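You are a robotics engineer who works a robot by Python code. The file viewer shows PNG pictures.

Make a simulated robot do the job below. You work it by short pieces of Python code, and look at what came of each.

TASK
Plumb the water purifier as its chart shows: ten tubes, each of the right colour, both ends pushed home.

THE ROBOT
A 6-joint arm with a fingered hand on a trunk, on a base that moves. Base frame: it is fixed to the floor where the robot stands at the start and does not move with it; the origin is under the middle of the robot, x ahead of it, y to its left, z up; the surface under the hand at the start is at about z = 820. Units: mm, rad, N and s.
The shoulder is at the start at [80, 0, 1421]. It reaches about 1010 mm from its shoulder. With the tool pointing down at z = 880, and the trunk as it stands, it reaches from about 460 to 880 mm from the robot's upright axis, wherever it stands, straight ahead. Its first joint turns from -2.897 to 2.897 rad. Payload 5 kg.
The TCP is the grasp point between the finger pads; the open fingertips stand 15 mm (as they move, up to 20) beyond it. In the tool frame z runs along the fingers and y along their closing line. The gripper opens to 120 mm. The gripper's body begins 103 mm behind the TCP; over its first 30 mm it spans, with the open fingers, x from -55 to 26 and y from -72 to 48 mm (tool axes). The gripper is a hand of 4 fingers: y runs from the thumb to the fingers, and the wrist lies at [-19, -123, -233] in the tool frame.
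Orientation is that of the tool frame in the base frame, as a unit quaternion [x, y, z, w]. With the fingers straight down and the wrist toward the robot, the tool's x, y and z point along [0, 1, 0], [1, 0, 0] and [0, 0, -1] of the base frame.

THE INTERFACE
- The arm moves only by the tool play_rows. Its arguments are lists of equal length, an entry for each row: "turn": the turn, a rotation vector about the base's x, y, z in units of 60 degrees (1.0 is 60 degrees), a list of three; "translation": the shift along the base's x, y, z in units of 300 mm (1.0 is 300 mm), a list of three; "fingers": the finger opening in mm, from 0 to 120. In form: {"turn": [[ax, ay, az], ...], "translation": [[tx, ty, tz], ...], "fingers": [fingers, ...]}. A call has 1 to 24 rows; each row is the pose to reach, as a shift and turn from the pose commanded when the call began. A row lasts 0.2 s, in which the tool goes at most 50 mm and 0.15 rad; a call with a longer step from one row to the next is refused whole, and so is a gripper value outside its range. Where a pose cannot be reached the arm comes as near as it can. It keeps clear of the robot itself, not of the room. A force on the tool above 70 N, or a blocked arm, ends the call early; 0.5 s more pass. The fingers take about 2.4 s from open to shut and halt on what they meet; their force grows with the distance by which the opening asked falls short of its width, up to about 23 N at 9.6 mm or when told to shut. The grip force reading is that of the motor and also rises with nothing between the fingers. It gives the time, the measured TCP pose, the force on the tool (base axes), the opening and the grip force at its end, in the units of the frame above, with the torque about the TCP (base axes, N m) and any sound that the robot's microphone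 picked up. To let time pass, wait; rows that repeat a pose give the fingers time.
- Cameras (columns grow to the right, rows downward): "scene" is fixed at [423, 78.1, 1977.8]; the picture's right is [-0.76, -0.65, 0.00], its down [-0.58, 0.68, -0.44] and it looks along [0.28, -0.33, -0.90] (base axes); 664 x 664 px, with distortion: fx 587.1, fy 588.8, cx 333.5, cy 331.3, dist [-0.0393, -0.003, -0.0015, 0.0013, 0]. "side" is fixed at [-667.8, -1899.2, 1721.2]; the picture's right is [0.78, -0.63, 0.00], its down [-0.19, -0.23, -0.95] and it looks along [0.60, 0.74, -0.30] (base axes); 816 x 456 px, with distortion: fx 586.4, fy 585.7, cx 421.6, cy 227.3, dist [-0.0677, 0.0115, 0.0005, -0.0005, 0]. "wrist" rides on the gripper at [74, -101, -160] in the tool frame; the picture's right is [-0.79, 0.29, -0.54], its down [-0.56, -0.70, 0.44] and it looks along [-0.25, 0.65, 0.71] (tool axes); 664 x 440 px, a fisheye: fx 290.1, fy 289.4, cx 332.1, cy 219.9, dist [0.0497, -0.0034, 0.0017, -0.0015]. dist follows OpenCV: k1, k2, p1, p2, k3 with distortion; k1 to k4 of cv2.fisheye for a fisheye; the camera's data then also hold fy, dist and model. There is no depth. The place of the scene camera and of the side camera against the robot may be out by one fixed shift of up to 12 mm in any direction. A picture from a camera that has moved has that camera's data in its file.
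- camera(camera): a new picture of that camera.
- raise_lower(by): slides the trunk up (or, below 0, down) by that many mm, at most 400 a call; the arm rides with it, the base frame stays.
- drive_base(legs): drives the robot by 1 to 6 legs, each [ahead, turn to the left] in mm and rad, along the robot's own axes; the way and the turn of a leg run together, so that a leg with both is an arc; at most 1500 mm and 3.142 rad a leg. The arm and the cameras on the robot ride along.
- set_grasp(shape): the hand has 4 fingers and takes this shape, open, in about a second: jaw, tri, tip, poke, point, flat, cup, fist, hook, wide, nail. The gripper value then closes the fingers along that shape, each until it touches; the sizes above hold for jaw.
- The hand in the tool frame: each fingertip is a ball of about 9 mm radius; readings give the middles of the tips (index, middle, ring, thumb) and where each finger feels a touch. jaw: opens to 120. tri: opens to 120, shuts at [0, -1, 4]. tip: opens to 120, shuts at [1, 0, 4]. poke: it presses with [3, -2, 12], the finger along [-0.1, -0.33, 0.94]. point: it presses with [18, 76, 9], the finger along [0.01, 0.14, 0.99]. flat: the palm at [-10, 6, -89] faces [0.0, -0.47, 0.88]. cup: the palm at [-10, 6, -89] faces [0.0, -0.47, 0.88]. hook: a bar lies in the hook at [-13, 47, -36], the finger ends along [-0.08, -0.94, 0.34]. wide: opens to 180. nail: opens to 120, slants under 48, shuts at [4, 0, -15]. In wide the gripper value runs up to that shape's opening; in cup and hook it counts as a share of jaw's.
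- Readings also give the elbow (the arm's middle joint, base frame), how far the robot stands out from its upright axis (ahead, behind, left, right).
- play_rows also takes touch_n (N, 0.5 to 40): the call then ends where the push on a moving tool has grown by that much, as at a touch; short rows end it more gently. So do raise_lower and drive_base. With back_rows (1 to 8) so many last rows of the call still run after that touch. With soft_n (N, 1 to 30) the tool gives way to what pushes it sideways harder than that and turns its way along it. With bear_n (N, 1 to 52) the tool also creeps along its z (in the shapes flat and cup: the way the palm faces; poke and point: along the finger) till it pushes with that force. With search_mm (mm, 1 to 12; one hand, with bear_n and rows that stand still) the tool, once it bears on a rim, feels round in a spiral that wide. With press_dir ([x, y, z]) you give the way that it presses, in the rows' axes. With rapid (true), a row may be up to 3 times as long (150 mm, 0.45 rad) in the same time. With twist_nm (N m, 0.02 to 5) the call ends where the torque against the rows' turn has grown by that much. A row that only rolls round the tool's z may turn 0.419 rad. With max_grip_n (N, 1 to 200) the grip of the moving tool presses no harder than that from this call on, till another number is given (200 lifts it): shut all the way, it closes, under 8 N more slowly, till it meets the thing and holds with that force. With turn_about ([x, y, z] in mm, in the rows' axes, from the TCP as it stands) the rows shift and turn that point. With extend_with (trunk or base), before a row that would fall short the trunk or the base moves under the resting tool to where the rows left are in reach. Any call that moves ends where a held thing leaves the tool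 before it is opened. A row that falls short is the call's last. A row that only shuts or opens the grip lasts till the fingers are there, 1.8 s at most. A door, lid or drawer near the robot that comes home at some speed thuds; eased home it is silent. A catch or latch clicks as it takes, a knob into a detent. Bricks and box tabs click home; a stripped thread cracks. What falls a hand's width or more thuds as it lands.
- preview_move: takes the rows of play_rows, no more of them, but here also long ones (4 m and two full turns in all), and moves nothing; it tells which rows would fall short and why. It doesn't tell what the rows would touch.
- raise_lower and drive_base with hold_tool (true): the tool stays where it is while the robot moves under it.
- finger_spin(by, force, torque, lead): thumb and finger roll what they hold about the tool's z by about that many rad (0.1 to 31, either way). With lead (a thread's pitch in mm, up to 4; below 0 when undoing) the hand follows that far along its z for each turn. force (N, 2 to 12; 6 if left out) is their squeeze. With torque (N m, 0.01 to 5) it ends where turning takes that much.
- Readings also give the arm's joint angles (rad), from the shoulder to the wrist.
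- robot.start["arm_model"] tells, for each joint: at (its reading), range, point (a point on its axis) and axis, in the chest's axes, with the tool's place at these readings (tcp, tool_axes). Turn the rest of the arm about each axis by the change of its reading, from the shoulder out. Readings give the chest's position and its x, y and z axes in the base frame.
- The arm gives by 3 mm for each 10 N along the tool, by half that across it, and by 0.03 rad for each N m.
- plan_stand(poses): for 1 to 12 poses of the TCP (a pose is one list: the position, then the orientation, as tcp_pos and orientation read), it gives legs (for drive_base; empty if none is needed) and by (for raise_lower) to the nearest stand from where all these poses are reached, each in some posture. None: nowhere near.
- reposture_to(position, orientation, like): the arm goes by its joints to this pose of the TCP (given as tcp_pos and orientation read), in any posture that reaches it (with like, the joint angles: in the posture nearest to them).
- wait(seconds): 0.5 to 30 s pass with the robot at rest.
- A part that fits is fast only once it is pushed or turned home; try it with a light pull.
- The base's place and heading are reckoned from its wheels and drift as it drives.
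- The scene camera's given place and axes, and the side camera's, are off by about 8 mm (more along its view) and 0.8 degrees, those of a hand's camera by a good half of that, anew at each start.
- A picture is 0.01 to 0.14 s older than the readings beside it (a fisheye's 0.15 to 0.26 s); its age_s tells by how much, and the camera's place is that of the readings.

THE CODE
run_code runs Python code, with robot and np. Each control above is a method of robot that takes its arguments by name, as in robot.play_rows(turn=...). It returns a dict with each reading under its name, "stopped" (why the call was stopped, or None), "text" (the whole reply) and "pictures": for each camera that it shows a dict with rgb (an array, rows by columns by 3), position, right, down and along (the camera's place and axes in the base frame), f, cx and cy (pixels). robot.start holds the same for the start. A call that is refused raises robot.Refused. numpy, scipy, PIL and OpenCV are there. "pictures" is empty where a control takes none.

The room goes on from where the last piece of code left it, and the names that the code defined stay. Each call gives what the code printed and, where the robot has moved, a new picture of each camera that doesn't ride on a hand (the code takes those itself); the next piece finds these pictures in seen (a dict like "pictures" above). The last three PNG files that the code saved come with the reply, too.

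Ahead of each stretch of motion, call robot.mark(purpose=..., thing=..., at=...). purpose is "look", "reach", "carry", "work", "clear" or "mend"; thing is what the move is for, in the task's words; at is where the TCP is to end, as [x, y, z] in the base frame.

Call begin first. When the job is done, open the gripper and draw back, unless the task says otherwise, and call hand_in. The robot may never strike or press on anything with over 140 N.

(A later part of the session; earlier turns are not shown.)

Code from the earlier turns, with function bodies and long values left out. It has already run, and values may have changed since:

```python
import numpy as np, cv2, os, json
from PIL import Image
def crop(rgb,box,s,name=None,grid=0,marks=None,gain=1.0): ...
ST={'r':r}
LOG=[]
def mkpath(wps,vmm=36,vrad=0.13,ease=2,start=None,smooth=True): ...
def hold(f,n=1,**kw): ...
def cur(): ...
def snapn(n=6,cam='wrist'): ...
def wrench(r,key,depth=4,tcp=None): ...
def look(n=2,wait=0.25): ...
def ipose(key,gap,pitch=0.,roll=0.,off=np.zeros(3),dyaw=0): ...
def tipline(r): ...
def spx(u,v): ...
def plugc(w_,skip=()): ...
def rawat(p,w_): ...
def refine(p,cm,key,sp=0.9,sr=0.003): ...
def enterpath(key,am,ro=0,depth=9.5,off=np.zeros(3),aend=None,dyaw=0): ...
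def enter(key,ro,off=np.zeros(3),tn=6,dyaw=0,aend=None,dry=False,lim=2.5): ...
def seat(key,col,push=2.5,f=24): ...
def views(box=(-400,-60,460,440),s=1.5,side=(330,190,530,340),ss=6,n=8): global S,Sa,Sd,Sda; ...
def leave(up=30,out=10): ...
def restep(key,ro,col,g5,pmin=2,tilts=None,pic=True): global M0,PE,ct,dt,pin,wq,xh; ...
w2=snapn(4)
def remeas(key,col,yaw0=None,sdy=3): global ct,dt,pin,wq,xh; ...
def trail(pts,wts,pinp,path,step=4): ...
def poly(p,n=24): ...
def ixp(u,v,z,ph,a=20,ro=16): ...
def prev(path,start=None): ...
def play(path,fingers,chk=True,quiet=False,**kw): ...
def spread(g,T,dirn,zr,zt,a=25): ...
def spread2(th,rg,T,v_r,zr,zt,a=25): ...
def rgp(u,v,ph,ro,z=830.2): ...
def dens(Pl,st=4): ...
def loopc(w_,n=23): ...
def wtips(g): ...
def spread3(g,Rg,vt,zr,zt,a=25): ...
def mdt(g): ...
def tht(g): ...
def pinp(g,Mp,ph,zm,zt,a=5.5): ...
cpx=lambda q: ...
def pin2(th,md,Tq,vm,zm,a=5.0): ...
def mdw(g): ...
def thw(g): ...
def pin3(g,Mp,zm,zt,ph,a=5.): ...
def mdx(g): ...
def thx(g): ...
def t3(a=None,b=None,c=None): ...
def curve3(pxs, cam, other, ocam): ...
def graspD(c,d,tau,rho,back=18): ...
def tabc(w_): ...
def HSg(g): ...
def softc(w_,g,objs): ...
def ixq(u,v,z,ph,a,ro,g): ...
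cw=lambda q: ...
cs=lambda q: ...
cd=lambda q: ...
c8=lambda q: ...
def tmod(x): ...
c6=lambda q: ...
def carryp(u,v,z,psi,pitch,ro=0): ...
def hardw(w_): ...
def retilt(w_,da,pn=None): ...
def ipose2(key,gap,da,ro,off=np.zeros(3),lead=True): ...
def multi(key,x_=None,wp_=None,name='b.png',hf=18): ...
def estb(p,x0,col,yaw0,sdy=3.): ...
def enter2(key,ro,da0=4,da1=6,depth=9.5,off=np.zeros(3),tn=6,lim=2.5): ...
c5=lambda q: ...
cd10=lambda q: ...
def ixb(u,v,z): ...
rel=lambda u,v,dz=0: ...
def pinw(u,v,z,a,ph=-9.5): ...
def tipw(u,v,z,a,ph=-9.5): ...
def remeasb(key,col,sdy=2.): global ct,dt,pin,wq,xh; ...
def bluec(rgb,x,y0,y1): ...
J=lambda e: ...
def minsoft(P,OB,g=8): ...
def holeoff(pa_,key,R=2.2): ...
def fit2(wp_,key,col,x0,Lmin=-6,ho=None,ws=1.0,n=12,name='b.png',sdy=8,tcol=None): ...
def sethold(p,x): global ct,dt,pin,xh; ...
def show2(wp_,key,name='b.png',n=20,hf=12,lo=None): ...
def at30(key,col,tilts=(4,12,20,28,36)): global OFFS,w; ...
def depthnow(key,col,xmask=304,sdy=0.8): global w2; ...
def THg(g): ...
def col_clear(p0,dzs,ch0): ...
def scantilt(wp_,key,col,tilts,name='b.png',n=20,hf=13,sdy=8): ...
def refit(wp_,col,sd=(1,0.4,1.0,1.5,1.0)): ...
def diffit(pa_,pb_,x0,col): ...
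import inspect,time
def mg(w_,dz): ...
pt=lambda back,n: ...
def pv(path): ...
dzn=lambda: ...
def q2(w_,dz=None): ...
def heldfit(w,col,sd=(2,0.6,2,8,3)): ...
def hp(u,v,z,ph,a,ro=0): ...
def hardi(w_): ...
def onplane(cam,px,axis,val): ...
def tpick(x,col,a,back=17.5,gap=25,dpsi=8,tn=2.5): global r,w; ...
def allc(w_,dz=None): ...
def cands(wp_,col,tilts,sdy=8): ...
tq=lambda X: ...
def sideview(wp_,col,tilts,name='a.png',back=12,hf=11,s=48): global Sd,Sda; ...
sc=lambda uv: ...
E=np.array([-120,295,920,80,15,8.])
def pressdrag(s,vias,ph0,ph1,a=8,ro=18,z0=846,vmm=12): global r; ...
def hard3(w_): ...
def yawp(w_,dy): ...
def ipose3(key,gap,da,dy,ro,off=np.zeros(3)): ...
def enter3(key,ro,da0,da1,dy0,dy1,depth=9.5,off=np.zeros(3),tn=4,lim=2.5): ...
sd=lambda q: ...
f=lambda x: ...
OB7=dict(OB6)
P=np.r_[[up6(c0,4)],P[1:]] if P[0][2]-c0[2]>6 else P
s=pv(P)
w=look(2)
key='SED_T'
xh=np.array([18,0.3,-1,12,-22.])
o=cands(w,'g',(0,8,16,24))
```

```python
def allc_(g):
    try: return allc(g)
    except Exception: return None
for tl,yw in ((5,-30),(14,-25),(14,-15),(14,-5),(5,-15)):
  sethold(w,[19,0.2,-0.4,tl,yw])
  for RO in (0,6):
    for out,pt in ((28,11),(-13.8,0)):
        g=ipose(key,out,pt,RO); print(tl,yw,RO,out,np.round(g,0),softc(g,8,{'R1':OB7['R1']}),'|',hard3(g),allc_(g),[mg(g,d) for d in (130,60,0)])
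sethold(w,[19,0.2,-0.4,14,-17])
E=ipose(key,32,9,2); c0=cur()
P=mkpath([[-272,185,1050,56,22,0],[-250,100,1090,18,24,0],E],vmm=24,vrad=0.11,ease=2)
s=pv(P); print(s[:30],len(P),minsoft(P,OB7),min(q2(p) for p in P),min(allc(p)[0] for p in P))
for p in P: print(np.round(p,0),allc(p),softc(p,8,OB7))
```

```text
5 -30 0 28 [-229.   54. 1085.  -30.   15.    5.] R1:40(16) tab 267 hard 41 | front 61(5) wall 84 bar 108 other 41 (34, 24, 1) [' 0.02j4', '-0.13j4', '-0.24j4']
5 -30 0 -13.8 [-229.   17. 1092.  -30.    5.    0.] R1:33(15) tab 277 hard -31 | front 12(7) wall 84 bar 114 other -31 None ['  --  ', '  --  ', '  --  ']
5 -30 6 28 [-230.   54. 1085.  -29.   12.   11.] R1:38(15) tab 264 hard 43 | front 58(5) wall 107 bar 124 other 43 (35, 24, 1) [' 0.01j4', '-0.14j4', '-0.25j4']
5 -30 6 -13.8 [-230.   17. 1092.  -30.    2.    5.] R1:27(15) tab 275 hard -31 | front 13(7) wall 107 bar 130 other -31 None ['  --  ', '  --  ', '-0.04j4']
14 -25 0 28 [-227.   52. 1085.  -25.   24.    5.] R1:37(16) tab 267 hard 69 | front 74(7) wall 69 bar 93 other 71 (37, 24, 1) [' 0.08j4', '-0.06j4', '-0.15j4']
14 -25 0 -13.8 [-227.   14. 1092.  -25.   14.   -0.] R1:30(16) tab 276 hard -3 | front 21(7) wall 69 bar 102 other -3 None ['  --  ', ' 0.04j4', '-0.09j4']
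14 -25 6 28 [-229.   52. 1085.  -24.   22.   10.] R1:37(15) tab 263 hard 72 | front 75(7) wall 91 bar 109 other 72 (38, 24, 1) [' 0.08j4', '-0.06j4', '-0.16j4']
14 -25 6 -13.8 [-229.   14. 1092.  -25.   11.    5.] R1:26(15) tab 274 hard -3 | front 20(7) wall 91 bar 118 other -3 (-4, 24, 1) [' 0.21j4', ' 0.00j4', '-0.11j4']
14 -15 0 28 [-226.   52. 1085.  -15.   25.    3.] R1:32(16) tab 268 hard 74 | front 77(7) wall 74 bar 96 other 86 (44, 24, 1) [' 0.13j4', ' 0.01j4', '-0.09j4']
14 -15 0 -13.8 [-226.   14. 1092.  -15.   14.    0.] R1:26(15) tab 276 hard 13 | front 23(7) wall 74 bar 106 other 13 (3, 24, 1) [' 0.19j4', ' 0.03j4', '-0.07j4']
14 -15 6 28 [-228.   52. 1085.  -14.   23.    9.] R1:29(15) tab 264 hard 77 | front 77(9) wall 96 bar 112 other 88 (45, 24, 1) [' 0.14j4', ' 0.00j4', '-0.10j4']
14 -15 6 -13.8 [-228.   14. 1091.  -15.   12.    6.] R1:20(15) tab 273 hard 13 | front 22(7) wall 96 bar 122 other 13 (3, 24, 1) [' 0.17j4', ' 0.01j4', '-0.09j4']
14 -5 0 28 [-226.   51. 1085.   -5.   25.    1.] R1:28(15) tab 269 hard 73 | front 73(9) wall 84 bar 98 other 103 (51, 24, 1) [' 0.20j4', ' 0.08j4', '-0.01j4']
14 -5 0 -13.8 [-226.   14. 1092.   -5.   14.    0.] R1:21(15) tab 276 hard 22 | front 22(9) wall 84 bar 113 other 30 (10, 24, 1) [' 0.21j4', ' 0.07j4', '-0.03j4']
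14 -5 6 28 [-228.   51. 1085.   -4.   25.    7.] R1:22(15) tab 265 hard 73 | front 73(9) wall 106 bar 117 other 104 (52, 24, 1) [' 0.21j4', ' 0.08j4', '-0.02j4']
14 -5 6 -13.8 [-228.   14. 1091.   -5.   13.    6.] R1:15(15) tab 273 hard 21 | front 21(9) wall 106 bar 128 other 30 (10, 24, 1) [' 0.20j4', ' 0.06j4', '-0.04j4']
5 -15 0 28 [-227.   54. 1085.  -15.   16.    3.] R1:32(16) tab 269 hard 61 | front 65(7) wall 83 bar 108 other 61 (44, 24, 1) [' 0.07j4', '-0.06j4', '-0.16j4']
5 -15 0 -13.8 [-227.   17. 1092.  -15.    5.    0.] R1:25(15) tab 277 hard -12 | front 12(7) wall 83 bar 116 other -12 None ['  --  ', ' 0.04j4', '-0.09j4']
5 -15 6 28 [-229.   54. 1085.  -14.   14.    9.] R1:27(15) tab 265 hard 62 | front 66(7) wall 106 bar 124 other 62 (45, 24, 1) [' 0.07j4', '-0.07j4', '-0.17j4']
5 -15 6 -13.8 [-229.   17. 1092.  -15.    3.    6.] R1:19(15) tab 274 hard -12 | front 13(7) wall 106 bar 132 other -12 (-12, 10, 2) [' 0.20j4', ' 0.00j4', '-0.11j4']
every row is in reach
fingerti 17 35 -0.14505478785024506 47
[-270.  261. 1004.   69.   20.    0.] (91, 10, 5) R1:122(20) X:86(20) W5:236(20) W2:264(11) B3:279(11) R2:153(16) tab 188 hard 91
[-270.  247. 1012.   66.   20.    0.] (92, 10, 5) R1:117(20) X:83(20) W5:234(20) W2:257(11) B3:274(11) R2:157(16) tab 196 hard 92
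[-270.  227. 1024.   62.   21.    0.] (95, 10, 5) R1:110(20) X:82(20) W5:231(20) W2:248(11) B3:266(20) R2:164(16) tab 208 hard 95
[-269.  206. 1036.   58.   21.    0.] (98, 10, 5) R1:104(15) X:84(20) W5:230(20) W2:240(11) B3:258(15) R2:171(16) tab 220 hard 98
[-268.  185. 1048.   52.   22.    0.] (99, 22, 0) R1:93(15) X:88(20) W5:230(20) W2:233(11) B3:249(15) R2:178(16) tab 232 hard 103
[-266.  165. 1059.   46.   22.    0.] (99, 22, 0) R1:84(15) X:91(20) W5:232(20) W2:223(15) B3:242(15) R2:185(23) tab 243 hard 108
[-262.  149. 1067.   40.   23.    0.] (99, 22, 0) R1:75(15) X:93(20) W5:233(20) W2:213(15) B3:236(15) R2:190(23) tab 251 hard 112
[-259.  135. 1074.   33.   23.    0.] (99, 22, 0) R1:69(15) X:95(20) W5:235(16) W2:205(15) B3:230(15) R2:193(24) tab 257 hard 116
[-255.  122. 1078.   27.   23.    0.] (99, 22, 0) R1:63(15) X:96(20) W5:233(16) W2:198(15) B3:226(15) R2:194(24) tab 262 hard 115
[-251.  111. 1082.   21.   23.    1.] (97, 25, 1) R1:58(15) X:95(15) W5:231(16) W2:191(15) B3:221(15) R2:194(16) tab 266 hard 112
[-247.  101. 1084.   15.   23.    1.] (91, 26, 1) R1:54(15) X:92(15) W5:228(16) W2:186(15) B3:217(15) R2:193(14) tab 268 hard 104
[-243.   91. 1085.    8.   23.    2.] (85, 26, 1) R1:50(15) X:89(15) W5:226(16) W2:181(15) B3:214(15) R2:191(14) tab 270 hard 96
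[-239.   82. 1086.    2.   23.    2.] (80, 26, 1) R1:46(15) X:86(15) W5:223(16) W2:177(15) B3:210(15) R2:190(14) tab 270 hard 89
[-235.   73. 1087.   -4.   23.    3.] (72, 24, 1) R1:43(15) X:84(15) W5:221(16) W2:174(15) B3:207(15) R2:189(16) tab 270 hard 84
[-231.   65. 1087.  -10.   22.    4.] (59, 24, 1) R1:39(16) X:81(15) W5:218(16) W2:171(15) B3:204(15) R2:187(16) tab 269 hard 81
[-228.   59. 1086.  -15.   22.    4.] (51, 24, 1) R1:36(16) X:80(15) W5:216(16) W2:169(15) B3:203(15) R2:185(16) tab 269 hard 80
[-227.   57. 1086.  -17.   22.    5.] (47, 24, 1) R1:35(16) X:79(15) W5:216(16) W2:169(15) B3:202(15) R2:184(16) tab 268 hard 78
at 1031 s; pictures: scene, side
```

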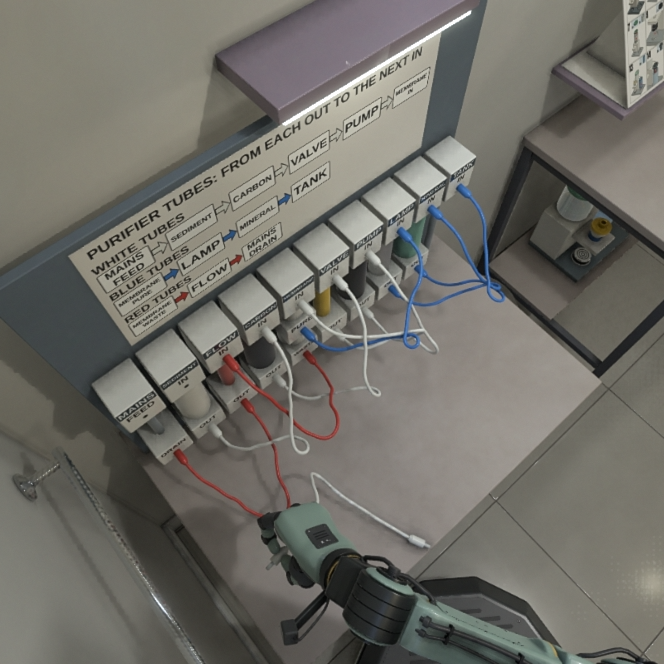

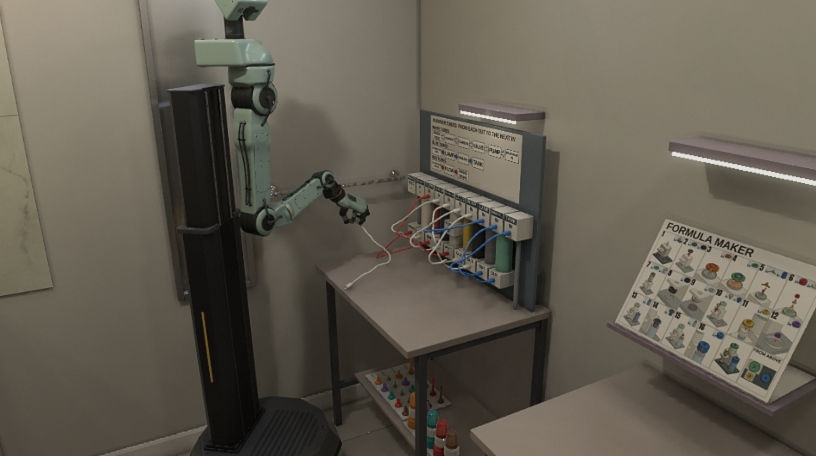

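```python
sethold(w,[19,0.2,-0.4,14,-10])
E=ipose(key,36,11,3); print(E.round(0))
P=mkpath([[-282,190,1048,58,24,0],[-290,120,1086,14,27,7],[-280,85,1088,-20,28,9],E],vmm=24,vrad=0.115,ease=2)
s=pv(P); print(s[:30],len(P),minsoft(P,OB7),min(q2(p) for p in P),min(allc(p)[0] for p in P))
for p in P: print(np.round(p,0),allc(p),hard3(p),mg(p,130))
```

```text
[-227.   60. 1085.   -9.   24.    5.]
every row is in reach
fingerti 18 32 -0.14564181981121216 48
[-271.  261. 1004.   69.   20.    0.] (91, 10, 5) front 233(9) wall 163 bar 91 other 297  0.52j2
[-273.  248. 1012.   67.   21.    0.] (92, 10, 5) front 221(9) wall 159 bar 92 other 285  0.53j2
[-276.  227. 1025.   62.   22.    0.] (93, 10, 5) front 204(9) wall 153 bar 93 other 268  0.55j2
[-279.  207. 1037.   57.   23.    1.] (96, 10, 5) front 188(9) wall 145 bar 96 other 251  0.58j2
[-282.  187. 1049.   51.   24.    1.] (99, 22, 0) front 172(9) wall 137 bar 100 other 236  0.59j4
[-284.  171. 1058.   45.   25.    2.] (99, 22, 0) front 161(9) wall 130 bar 105 other 224  0.52j4
[-286.  158. 1065.   38.   25.    3.] (93, 23, 5) front 153(9) wall 124 bar 109 other 217  0.46j4
[-287.  148. 1071.   32.   26.    4.] (87, 23, 5) front 148(9) wall 120 bar 102 other 211  0.40j4
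[-287.  138. 1075.   25.   26.    5.] (82, 23, 5) front 143(9) wall 108 bar 96 other 206  0.34j4
[-288.  129. 1080.   19.   27.    6.] (78, 23, 5) front 139(9) wall 94 bar 90 other 202  0.29j4
[-288.  120. 1083.   12.   27.    7.] (76, 23, 5) front 135(9) wall 81 bar 85 other 198  0.24j4
[-287.  112. 1085.    6.   27.    7.] (68, 12, 4) front 132(9) wall 68 bar 80 other 188  0.20j4
[-286.  105. 1087.   -1.   27.    8.] (57, 12, 4) front 129(9) wall 57 bar 75 other 172  0.16j4
[-282.   97. 1087.   -7.   28.    8.] (48, 12, 4) front 125(9) wall 48 bar 72 other 155  0.12j4
[-269.   83. 1087.  -13.   27.    8.] (50, 12, 4) front 105(0) wall 50 bar 75 other 132  0.10j4
[-248.   71. 1086.  -13.   26.    6.] (65, 24, 1) front 98(9) wall 67 bar 89 other 114  0.12j4
[-234.   63. 1085.  -11.   25.    5.] (58, 24, 1) front 88(9) wall 82 bar 100 other 106  0.14j4
[-227.   60. 1085.   -9.   24.    5.] (56, 24, 1) front 83(9) wall 89 bar 106 other 103  0.15j4
at 1031 s; pictures: scene, side
```

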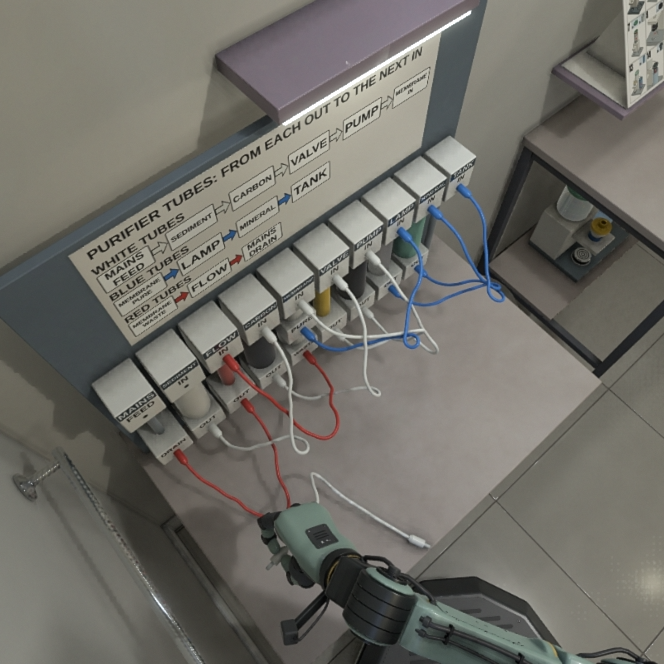

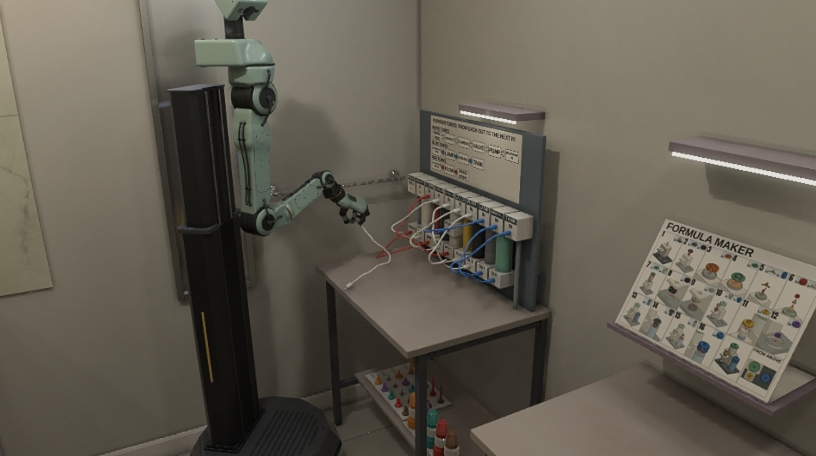

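```python
r=play(P,0,chk=False); print(tipline(r))
w=look(3)
views(box=(-420,0,100,440),s=2.2,side=(320,160,500,310))
Image.fromarray(crop(w['rgb'],(200,150,440,350),4,gain=1.5)).save('a.png')
```

```text
t1035.2 at [-227.8   58.8 1084.4   -9.5   24.2    4.8] F [ 0.7  0.8 -0.4] gap 5.7 grip 22.9 tips [4.7, 9.3, -14.0] [-4.4, -14.8, -18.5] touch [[0.7, 4.1, -9.8], None, None, [-1.7, -8.7, -14.4]] {'stops so far': '1, the hardest at 90 N'}
20.686203513434556
true [-228.1   60.7 1083.4   -9.4   24.1    4.8] cmd [-227.1   59.5 1085.    -9.4   24.3    4.8] holes 2
at 1035 s; pictures: scene, side, b.png, c.png, a.png
```

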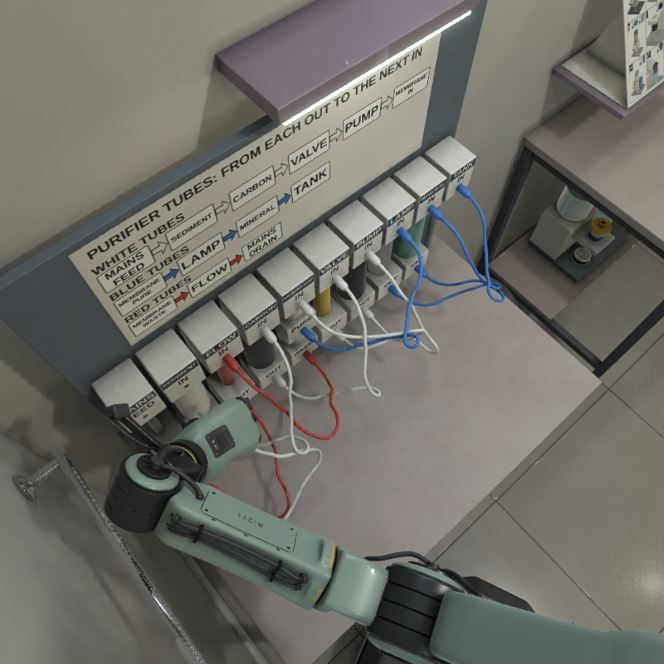

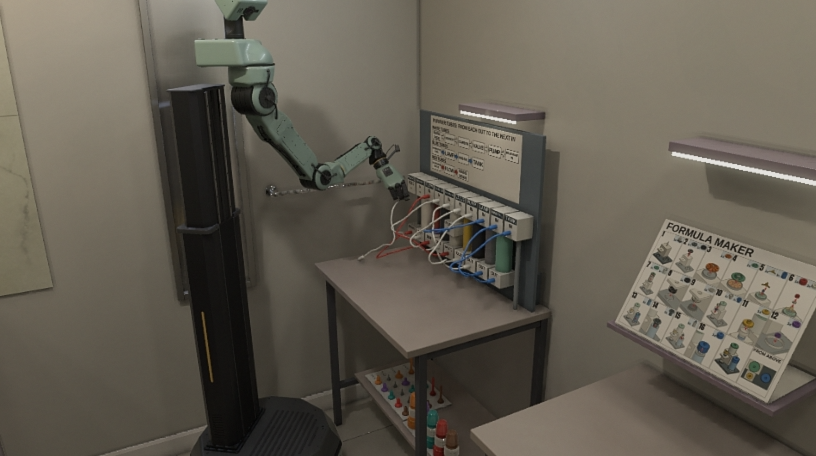

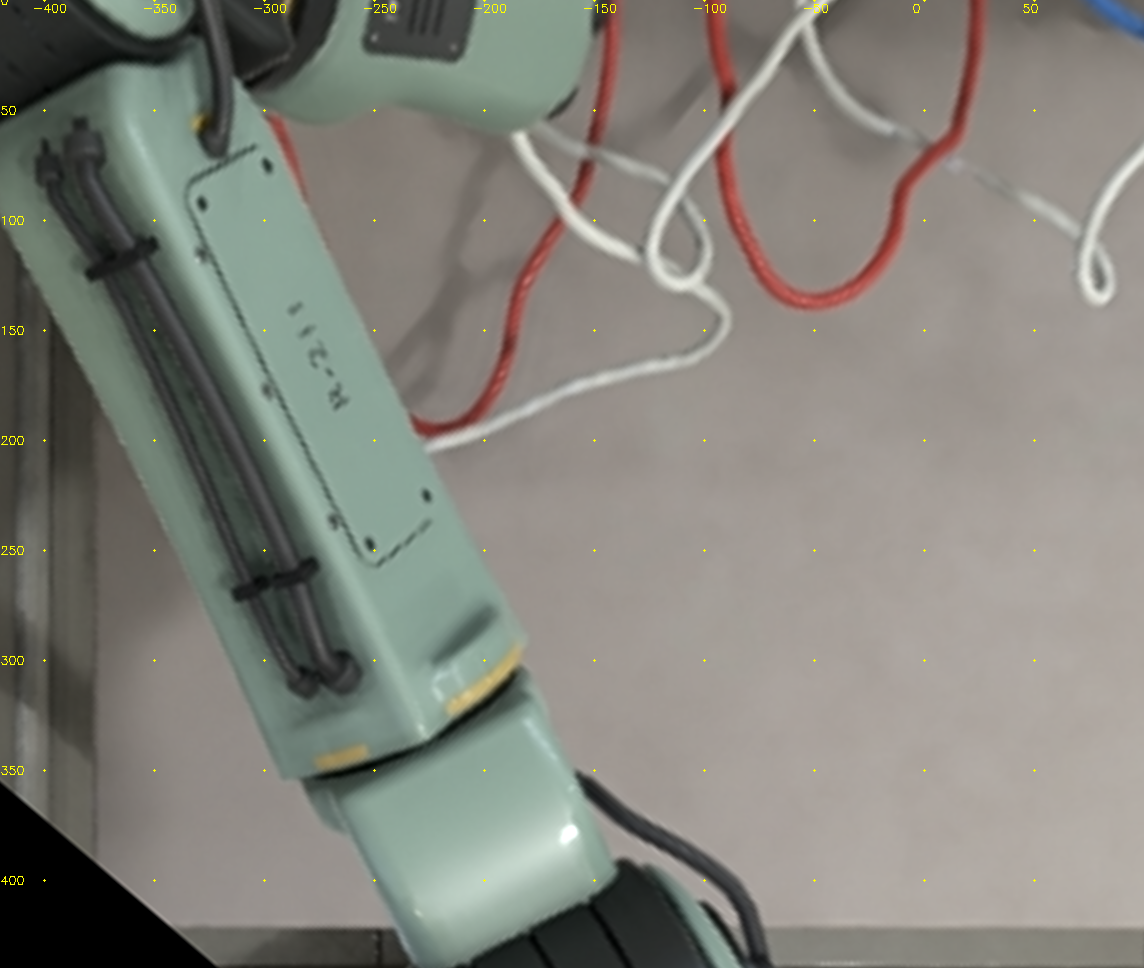

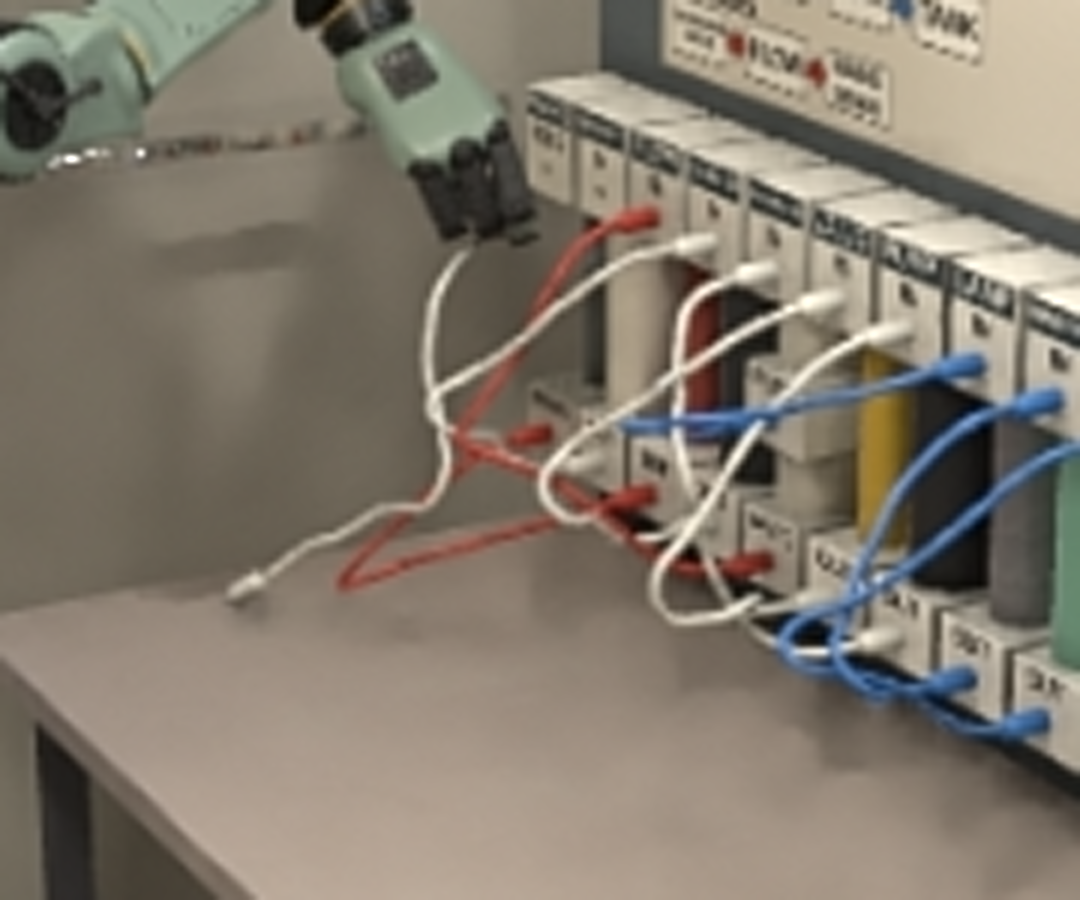

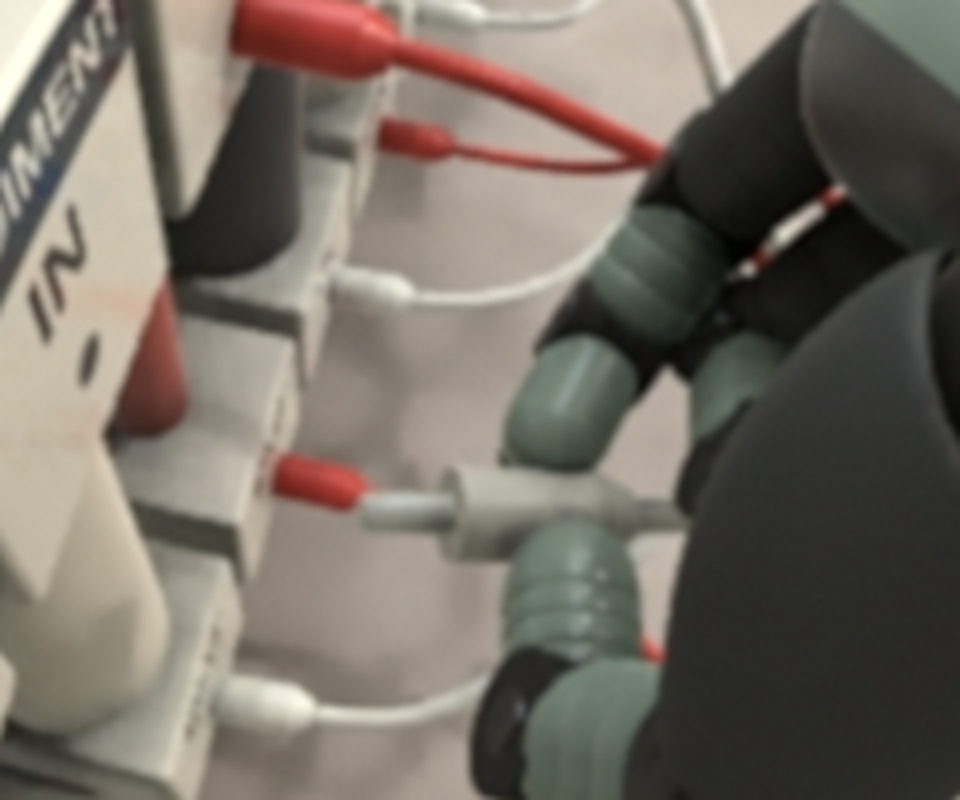

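```python
xh=np.array([19,0.2,-0.4,14,-22.])
at30(key,'g',tilts=(4,10,16,22,28))
o=scantilt(w,key,'g',tilts=(0,8,16,24,32),name='c.png',sdy=12)
```

```text
true [-228.2   60.7 1083.4   -9.4   24.1    4.8] cmd [-227.1   59.5 1085.    -9.4   24.3    4.8] holes 2
held [ 18.6   0.5   1.6  42.4 -10.3] yaws [np.float64(-10.3), np.float64(-10.3), np.float64(-10.3)] 0.6 39.0 tl 20.7 gap 5.7 grip 22.9
(array([ -4.2,  44.6, -22.5]), np.float64(-3.0), np.float64(-16.7)) ['MAINS_T', 'SED_T']
hole off [ 0.01 -0.05]
[ 18.3   0.6   1.3   0.  -30.7] 0.63 38.0 [-13.5  47.2  -0.1]
[ 17.8   0.6   1.3   8.  -28.2] 0.56 41.0 [-12.1  46.   -3.9]
[ 17.6   0.6   1.5  16.  -24.8] 0.65 43.0 [-10.5  45.   -8. ]
[ 17.4   0.5   1.6  24.  -20.8] 0.74 43.0 [ -8.7  44.5 -12.2]
[ 17.8   0.5   1.6  32.  -16.5] 0.75 41.0 [ -6.9  44.2 -16.6]
at 1035 s; pictures: a.png, b.png, c.png
```

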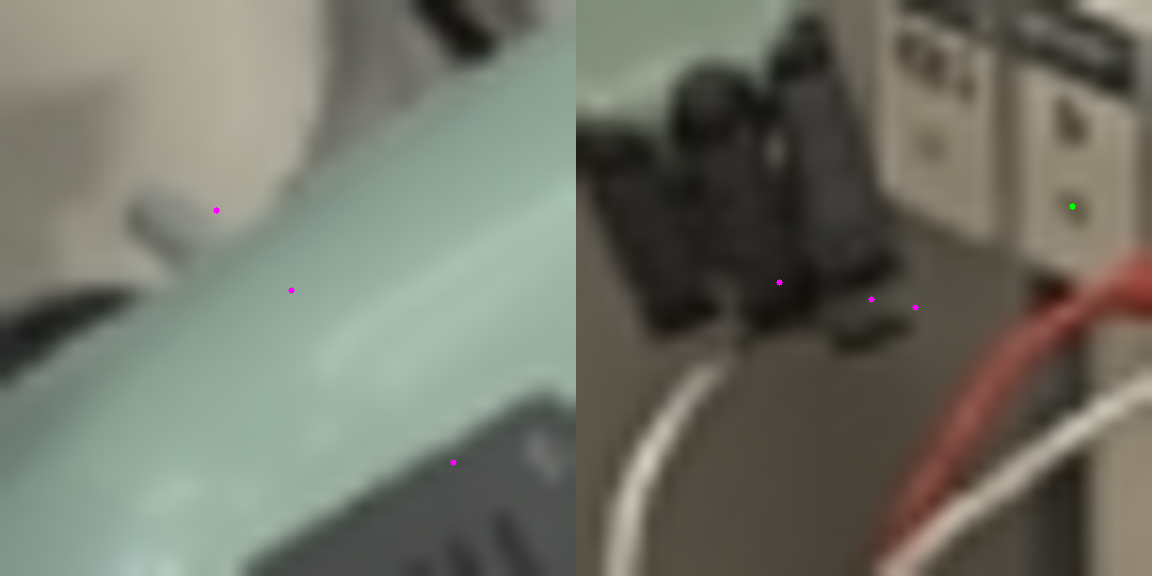

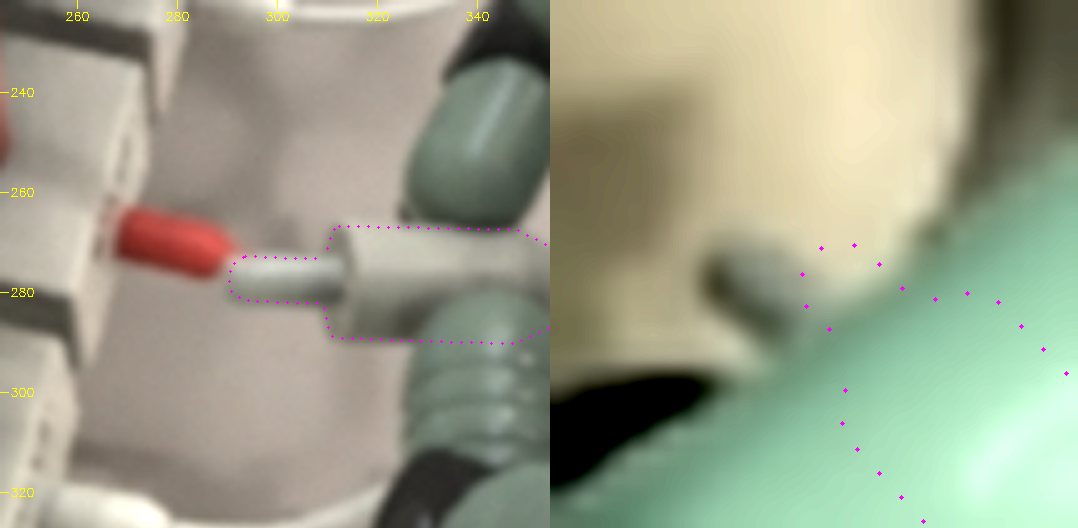

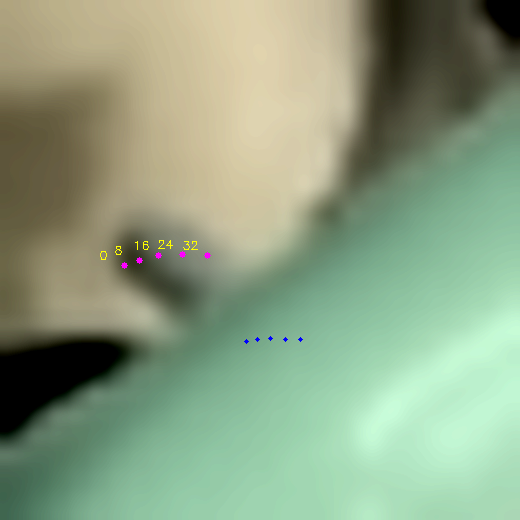

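```python
sethold(w,[17.6,0.6,1.5,17,-24.3])
for RO in (0,4):
  for da,dy in ((0,0),(4,5),(5,7)):
    for gap in (10,-2.5):
        g=ipose3(key,gap,da,dy,RO); print(RO,da,dy,gap,np.round(g,0),softc(g,8,{'R1':OB7['R1']}),'|',hard3(g),allc_(g),mg(g,130))
  for dep in (9.5,13.8):
    for da1,dy1 in ((0,0),(4,8),(4,14)):
        g=yawp(retilt(ipose(key,-dep,0,RO),da1),dy1); print('  in',dep,da1,dy1,np.round(g,0),softc(g,8,{'R1':OB7['R1']}),'|',hard3(g),allc_(g),mg(g,130))
```

```text
0 0 0 10 [-224.   30. 1096.  -24.   17.   -0.] R1:31(16) tab 280 hard 23 | front 42(7) wall 67 bar 103 other 23 (13, 24, 1)  0.12j4
0 0 0 -2.5 [-224.   17. 1096.  -24.   17.   -0.] R1:29(16) tab 280 hard 10 | front 29(7) wall 67 bar 103 other 10 (0, 24, 1)  0.20j4
0 4 5 10 [-221.   28. 1093.  -19.   21.    2.] R1:24(16) tab 278 hard 42 | front 48(7) wall 75 bar 105 other 42 (16, 24, 1)  0.13j4
0 4 5 -2.5 [-222.   16. 1094.  -19.   21.    2.] R1:24(16) tab 279 hard 29 | front 36(7) wall 74 bar 105 other 29 (4, 24, 1)  0.17j4
0 5 7 10 [-219.   28. 1093.  -17.   22.    2.] R1:22(16) tab 277 hard 48 | front 50(7) wall 79 bar 106 other 48 (17, 24, 1)  0.14j4
0 5 7 -2.5 [-221.   15. 1094.  -17.   22.    2.] R1:22(16) tab 278 hard 35 | front 38(7) wall 77 bar 106 other 35 (5, 24, 1)  0.18j4
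  in 9.5 0 0 [-224.   10. 1096.  -24.   17.   -0.] R1:28(16) tab 280 hard 3 | front 23(7) wall 67 bar 103 other 3 None   --  
  in 9.5 4 8 [-224.    9. 1096.  -16.   21.   -0.] R1:26(16) tab 280 hard 27 | front 30(7) wall 68 bar 101 other 27 (-1, 24, 1)  0.20j4
  in 9.5 4 14 [-225.    9. 1096.  -10.   21.   -0.] R1:24(16) tab 280 hard 30 | front 30(9) wall 75 bar 106 other 37 (3, 24, 1)  0.22j4
  in 13.8 0 0 [-224.    6. 1096.  -24.   17.   -0.] R1:27(16) tab 280 hard -1 | front 18(7) wall 67 bar 103 other -1 None   --  
  in 13.8 4 8 [-224.    5. 1096.  -16.   21.   -0.] R1:25(16) tab 280 hard 23 | front 26(7) wall 68 bar 101 other 23 (-5, 24, 1)  0.22j4
  in 13.8 4 14 [-225.    4. 1096.  -10.   21.   -0.] R1:24(16) tab 280 hard 26 | front 26(9) wall 75 bar 106 other 33 (-1, 24, 1)  0.23j4
4 0 0 10 [-225.   30. 1096.  -25.   15.    4.] R1:30(16) tab 279 hard 23 | front 41(7) wall 82 bar 114 other 23 (13, 24, 1)  0.10j4
4 0 0 -2.5 [-225.   17. 1096.  -25.   15.    4.] R1:28(16) tab 279 hard 10 | front 28(7) wall 82 bar 114 other 10 (0, 24, 1)  0.16j4
4 4 5 10 [-222.   29. 1093.  -19.   19.    5.] R1:24(16) tab 275 hard 41 | front 47(7) wall 89 bar 115 other 41 (16, 24, 1)  0.12j4
4 4 5 -2.5 [-223.   16. 1094.  -19.   19.    5.] R1:23(15) tab 276 hard 28 | front 35(7) wall 88 bar 115 other 28 (4, 24, 1)  0.16j4
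4 5 7 10 [-221.   28. 1092.  -17.   20.    6.] R1:22(16) tab 274 hard 46 | front 49(7) wall 92 bar 117 other 46 (17, 24, 1)  0.13j4
4 5 7 -2.5 [-222.   16. 1093.  -17.   20.    6.] R1:21(15) tab 275 hard 34 | front 36(7) wall 91 bar 117 other 34 (5, 24, 1)  0.17j4
  in 9.5 0 0 [-225.   10. 1096.  -25.   15.    4.] R1:27(16) tab 279 hard 3 | front 21(7) wall 82 bar 114 other 3 (-7, 24, 1)  0.20j4
  in 9.5 4 8 [-225.    9. 1096.  -17.   19.    4.] R1:25(15) tab 279 hard 25 | front 29(7) wall 82 bar 112 other 25 (-1, 24, 1)  0.19j4
  in 9.5 4 14 [-226.    9. 1096.  -11.   19.    4.] R1:22(15) tab 279 hard 28 | front 28(9) wall 89 bar 116 other 34 (3, 24, 1)  0.21j4
  in 13.8 0 0 [-225.    6. 1096.  -25.   15.    4.] R1:27(16) tab 279 hard -1 | front 17(7) wall 82 bar 114 other -1 (-11, 24, 1)  0.24j4
  in 13.8 4 8 [-225.    5. 1096.  -17.   19.    4.] R1:24(15) tab 279 hard 21 | front 24(7) wall 82 bar 112 other 21 (-6, 24, 1)  0.20j4
  in 13.8 4 14 [-226.    5. 1096.  -11.   19.    4.] R1:21(15) tab 279 hard 24 | front 24(9) wall 89 bar 116 other 30 (-1, 24, 1)  0.22j4
at 1035 s; pictures: none, as the robot has not moved
```

```python
RO=2
g=ipose3(key,10,4,5,RO)
P=mkpath([g],vmm=8,vrad=0.06,ease=1); s=pv(P); print(s[:25],len(P)); assert s.startswith('every')
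r=play(P,0,chk=False); r=hold(0,1)
M0=np.mean([wrench(l,key)[1] for l in LOG[-2:]],0); print(M0,tipline(r))
time.sleep(0.25)
wq=snapn(3); ST['cmd']=refine(wq,cur(),key)
refit(wq,'g',sd=(0.7,0.3,0.7,0.8,1.5)); show2(wq,key)
o=scantilt(wq,key,'g',tilts=(4,10,16,22,28),name='c.png',sdy=12)
```

```text
every row is in reach
fin 6
t1037.1 at [-220.    28.3 1095.8  -19.4   20.     3.5] F [ 0.3 -0.6 -0.2] gap 5.6 grip 22.6 tips [4.7, 9.3, -14.0] [-4.4, -14.8, -18.5] touch [[0.9, 3.7, -9.8], None, None, [-2.3, -9.5, -14.0]] {'stops so far': '1, the hardest at 90 N'}
t1037.4 at [-220.3   25.4 1095.8  -19.4   20.2    3.4] F [-0.1  0.5  0.6] mean [-0.3 -0.1 -0.4] gap 5.6 grip 22.8 tips [4.7, 9.3, -14.0] [-4.4, -14.8, -18.5] touch [[0.8, 3.4, -9.7], None, None, [-1.9, -9.0, -14.1]] {'stops so far': '1, the hardest at 90 N'}
[ -3.5 -48.5  13. ] 20.686203513434556
refined [-222.2   27.8 1094.4  -19.3   20.     3.3] chain [-221.3   28.5 1093.1  -19.4   19.8    3.5] holes []
held [ 17.3   0.6   1.5  16.9 -23.8] 0.6 44.0 gap 5.6 grip 22.8
(array([0.2, 9.5, 0.6]), np.float64(-4.5), np.float64(4.1))
hole off [-0.07 -0.3 ]
[ 17.6   0.7   1.4   4.  -28.9] 0.71 43.0 [-2.4 10.5  6.9]
[ 17.3   0.7   1.6  10.  -26.5] 0.59 46.0 [-1.1 10.   3.8]
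[ 17.    0.6   1.9  16.  -23.6] 0.57 45.0 [0.4 9.8 0.6]
[ 17.2   0.6   1.9  22.  -20.7] 0.57 47.0 [ 1.7  9.7 -2.5]
[ 17.6   0.6   1.9  28.  -17.6] 0.6 47.0 [ 3.   9.7 -5.7]
at 1039 s; pictures: scene, side, b.png, c.png
```

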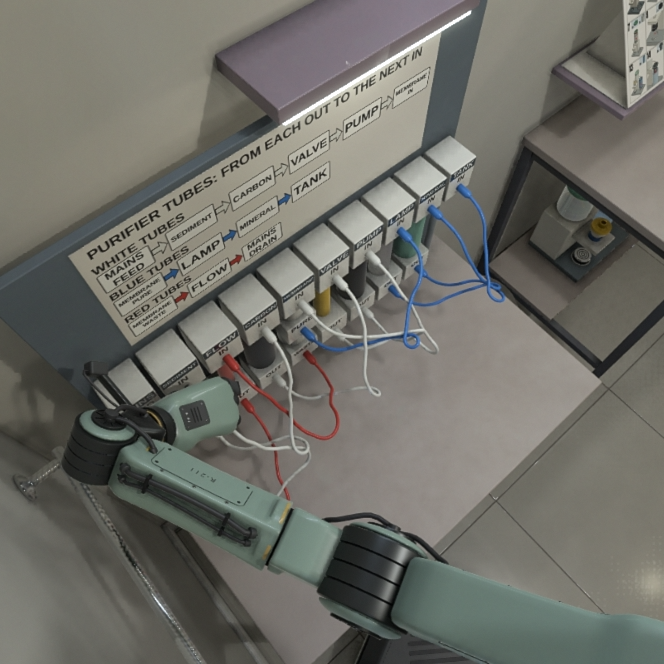

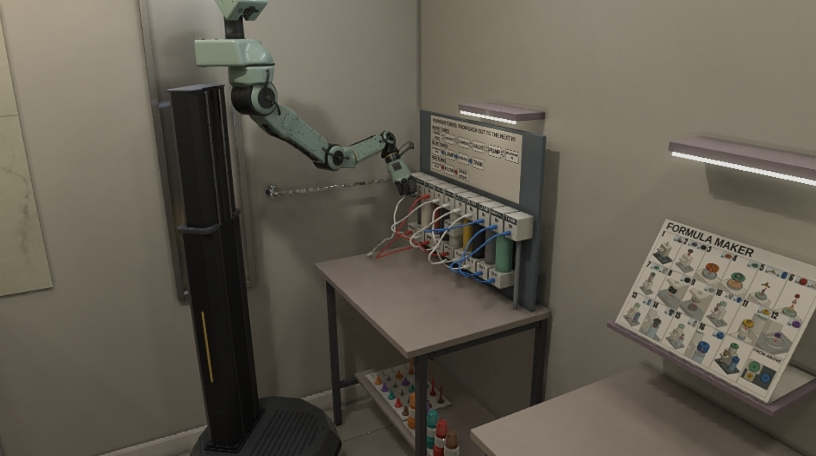

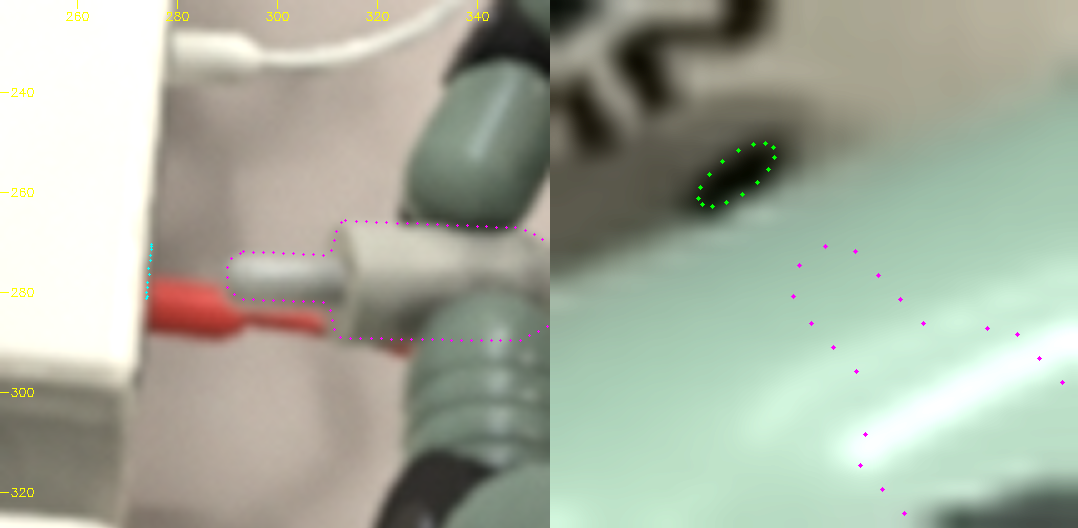

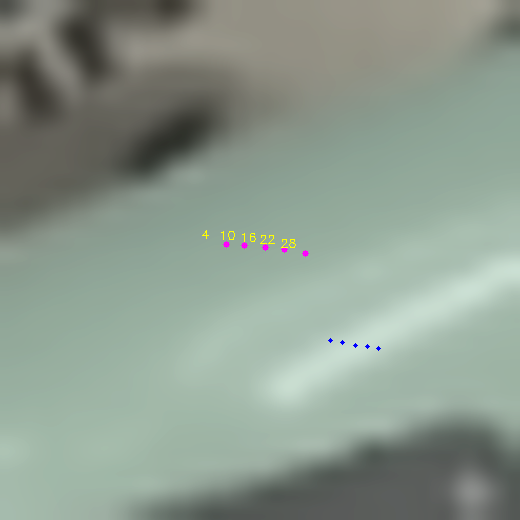

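```python
try:
    sideview(wq,key,'g',(8,17,26))
except Exception as e: print('err',e)
```

```text
err ufunc 'subtract' did not contain a loop with signature matching types (dtype('<U1'), dtype('float64')) -> None
at 1039 s; pictures: none, as the robot has not moved
```

```python
C=sideview(wq,'g',(8,17,26))
```

```text
[ 17.4   0.7   1.5   8.  -27.4] 0.62 46.0 [-1.6 10.1  4.9]
[ 17.1   0.6   1.8  17.  -23.2] 0.57 47.0 [0.5 9.7 0.1]
[ 17.4   0.6   1.9  26.  -18.7] 0.61 47.0 [ 2.6  9.6 -4.6]
at 1039 s; pictures: a.png
```

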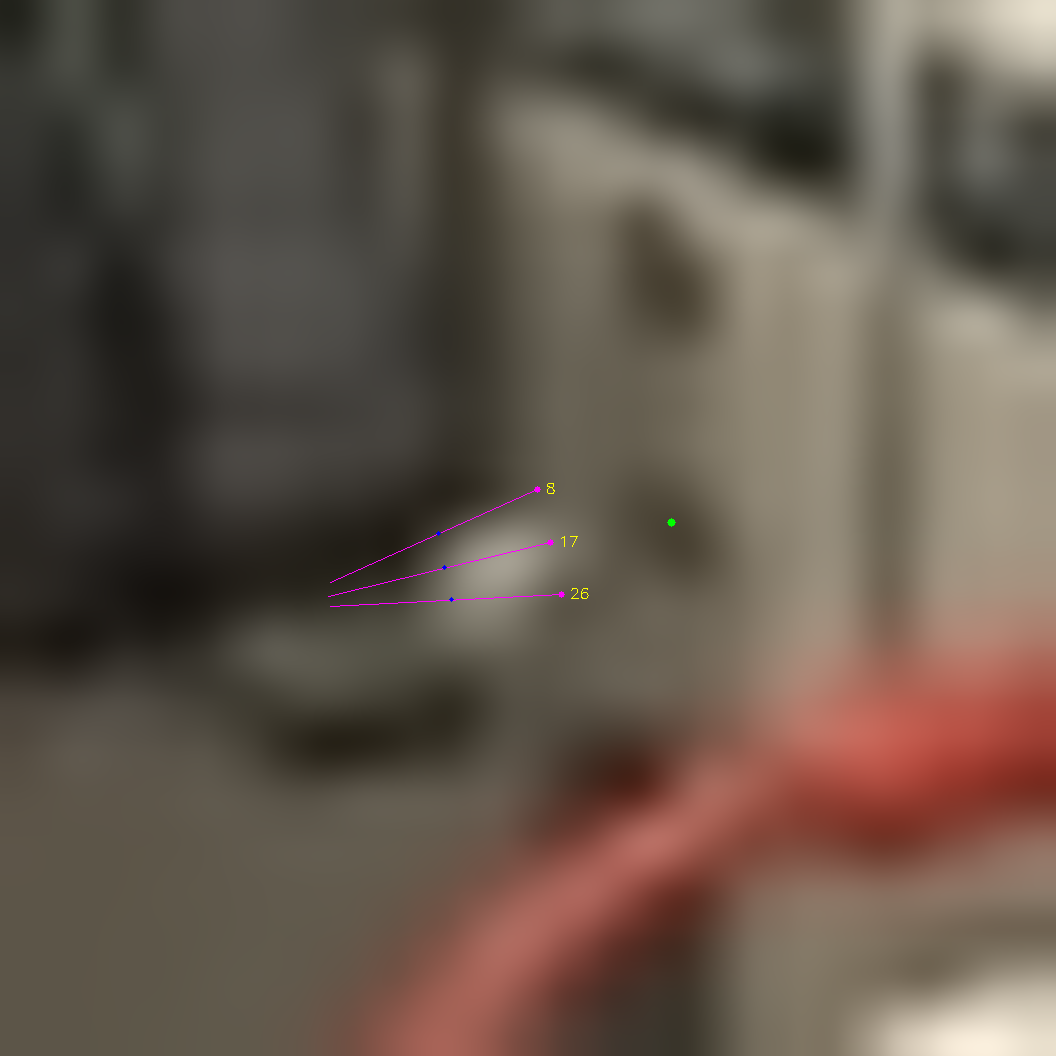

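```python
sethold(wq,[17.1,0.6,1.8,17,-23.3])
d=enter3(key,RO,4,4,5,12,tn=3.5); print(tipline(ST['r']))
x=depthnow(key,'g',303,sdy=8)
```

```text
t1040.9 at [-219.7   16.5 1094.   -18.8   19.6    3.5] F [-0.6  1.3 -0.6] gap 5.2 grip 18.2 tips [7.8, 9.9, -15.8] [-1.8, -16.1, -17.5] touch [[3.3, 4.2, -9.8], None, None, [1.4, -10.0, -11.6]] STOP stopped in row 9: the force on the tool changed by as much as was asked; the commanded pose now lies on the ro {'stops so far': '1, the hardest at 90 N'}
F [-1.3  0.6 -0.6] M [ 1.5 29.5 19. ] out 26.5 depth 4.4 minclear 29.1
20.2656974709475
true [-221.4   18.3 1093.   -18.6   19.7    3.4] cmd [-219.7   16.5 1094.   -18.8   19.6    3.5] holes 0
held [ 17.    0.6   2.7  15.1 -23.9] 0.56 25.0 tip [ 1.2 -2.2  0.1] -5.2 5.6
at 1041 s; pictures: scene, side, b.png
```

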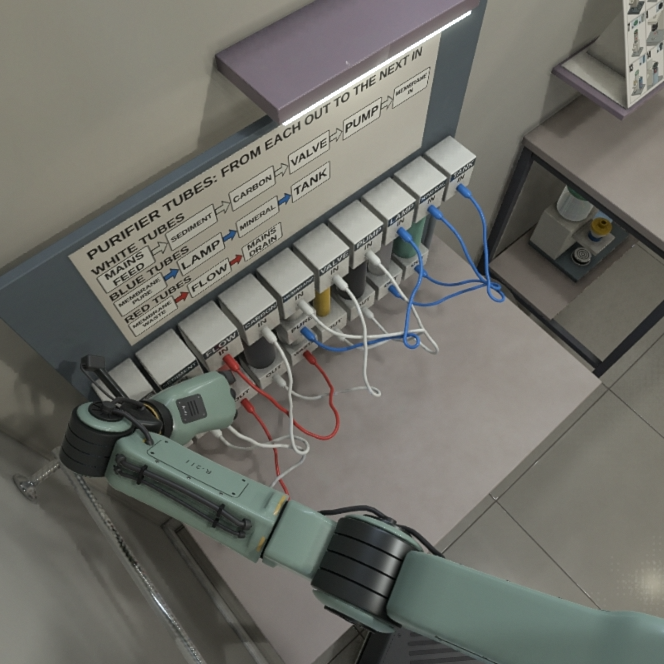

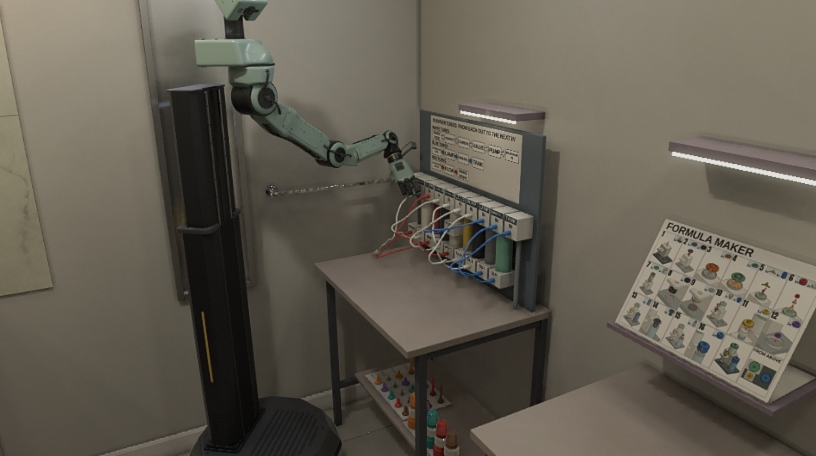

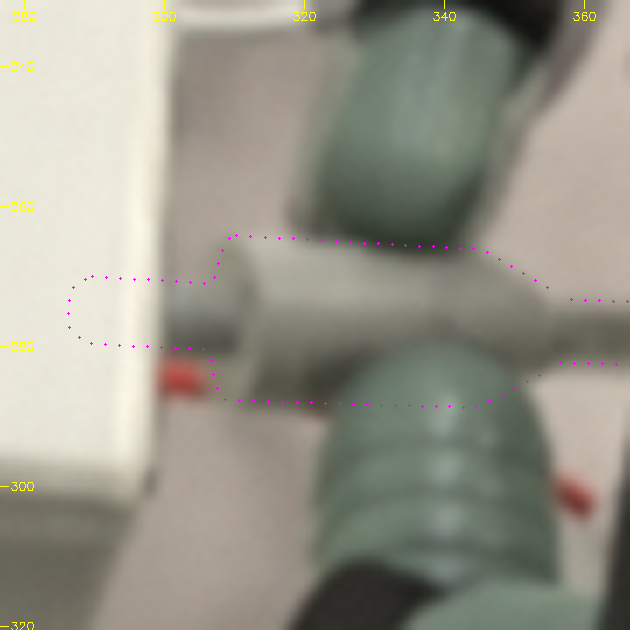

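```python
x=depthnow(key,'g',303,sdy=8); r_=w2['r']; print(r_['fingertips'],r_['finger_gap'],r_['grasp_force'],wrench(r_,key),tipline(r_))
C=sideview(w2,'g',(8,17,26))
```

```text
true [-221.2   18.4 1093.4  -18.6   19.8    3.5] cmd [-219.7   16.5 1094.   -18.8   19.6    3.5] holes 0
held [ 16.    0.6   2.8   1.  -18.6] 0.7 25.0 tip [ 4.4 -0.4  7.3] -0.0 18.6
[[7.8, 9.9, -15.8], [-11.2, -2.0, -70.4], [-32.1, -5.5, -78.3], [-1.8, -16.1, -17.5]] 5.2 18.2 (array([-1.3,  0.6, -0.6]), array([ -2., -19.,  32.])) 20.2656974709475
[ 15.2   0.7   1.5   8.  -20.6] 0.87 26.0 [ 5.1 -1.9  5.4]
[ 15.4   0.7   1.5  17.  -15.4] 0.67 26.0 [ 7.6 -2.4  1.1]
[ 16.    0.7   1.5  26.  -10.8] 0.73 27.0 [ 9.6 -2.6 -3.6]
at 1045 s; pictures: b.png, a.png
```

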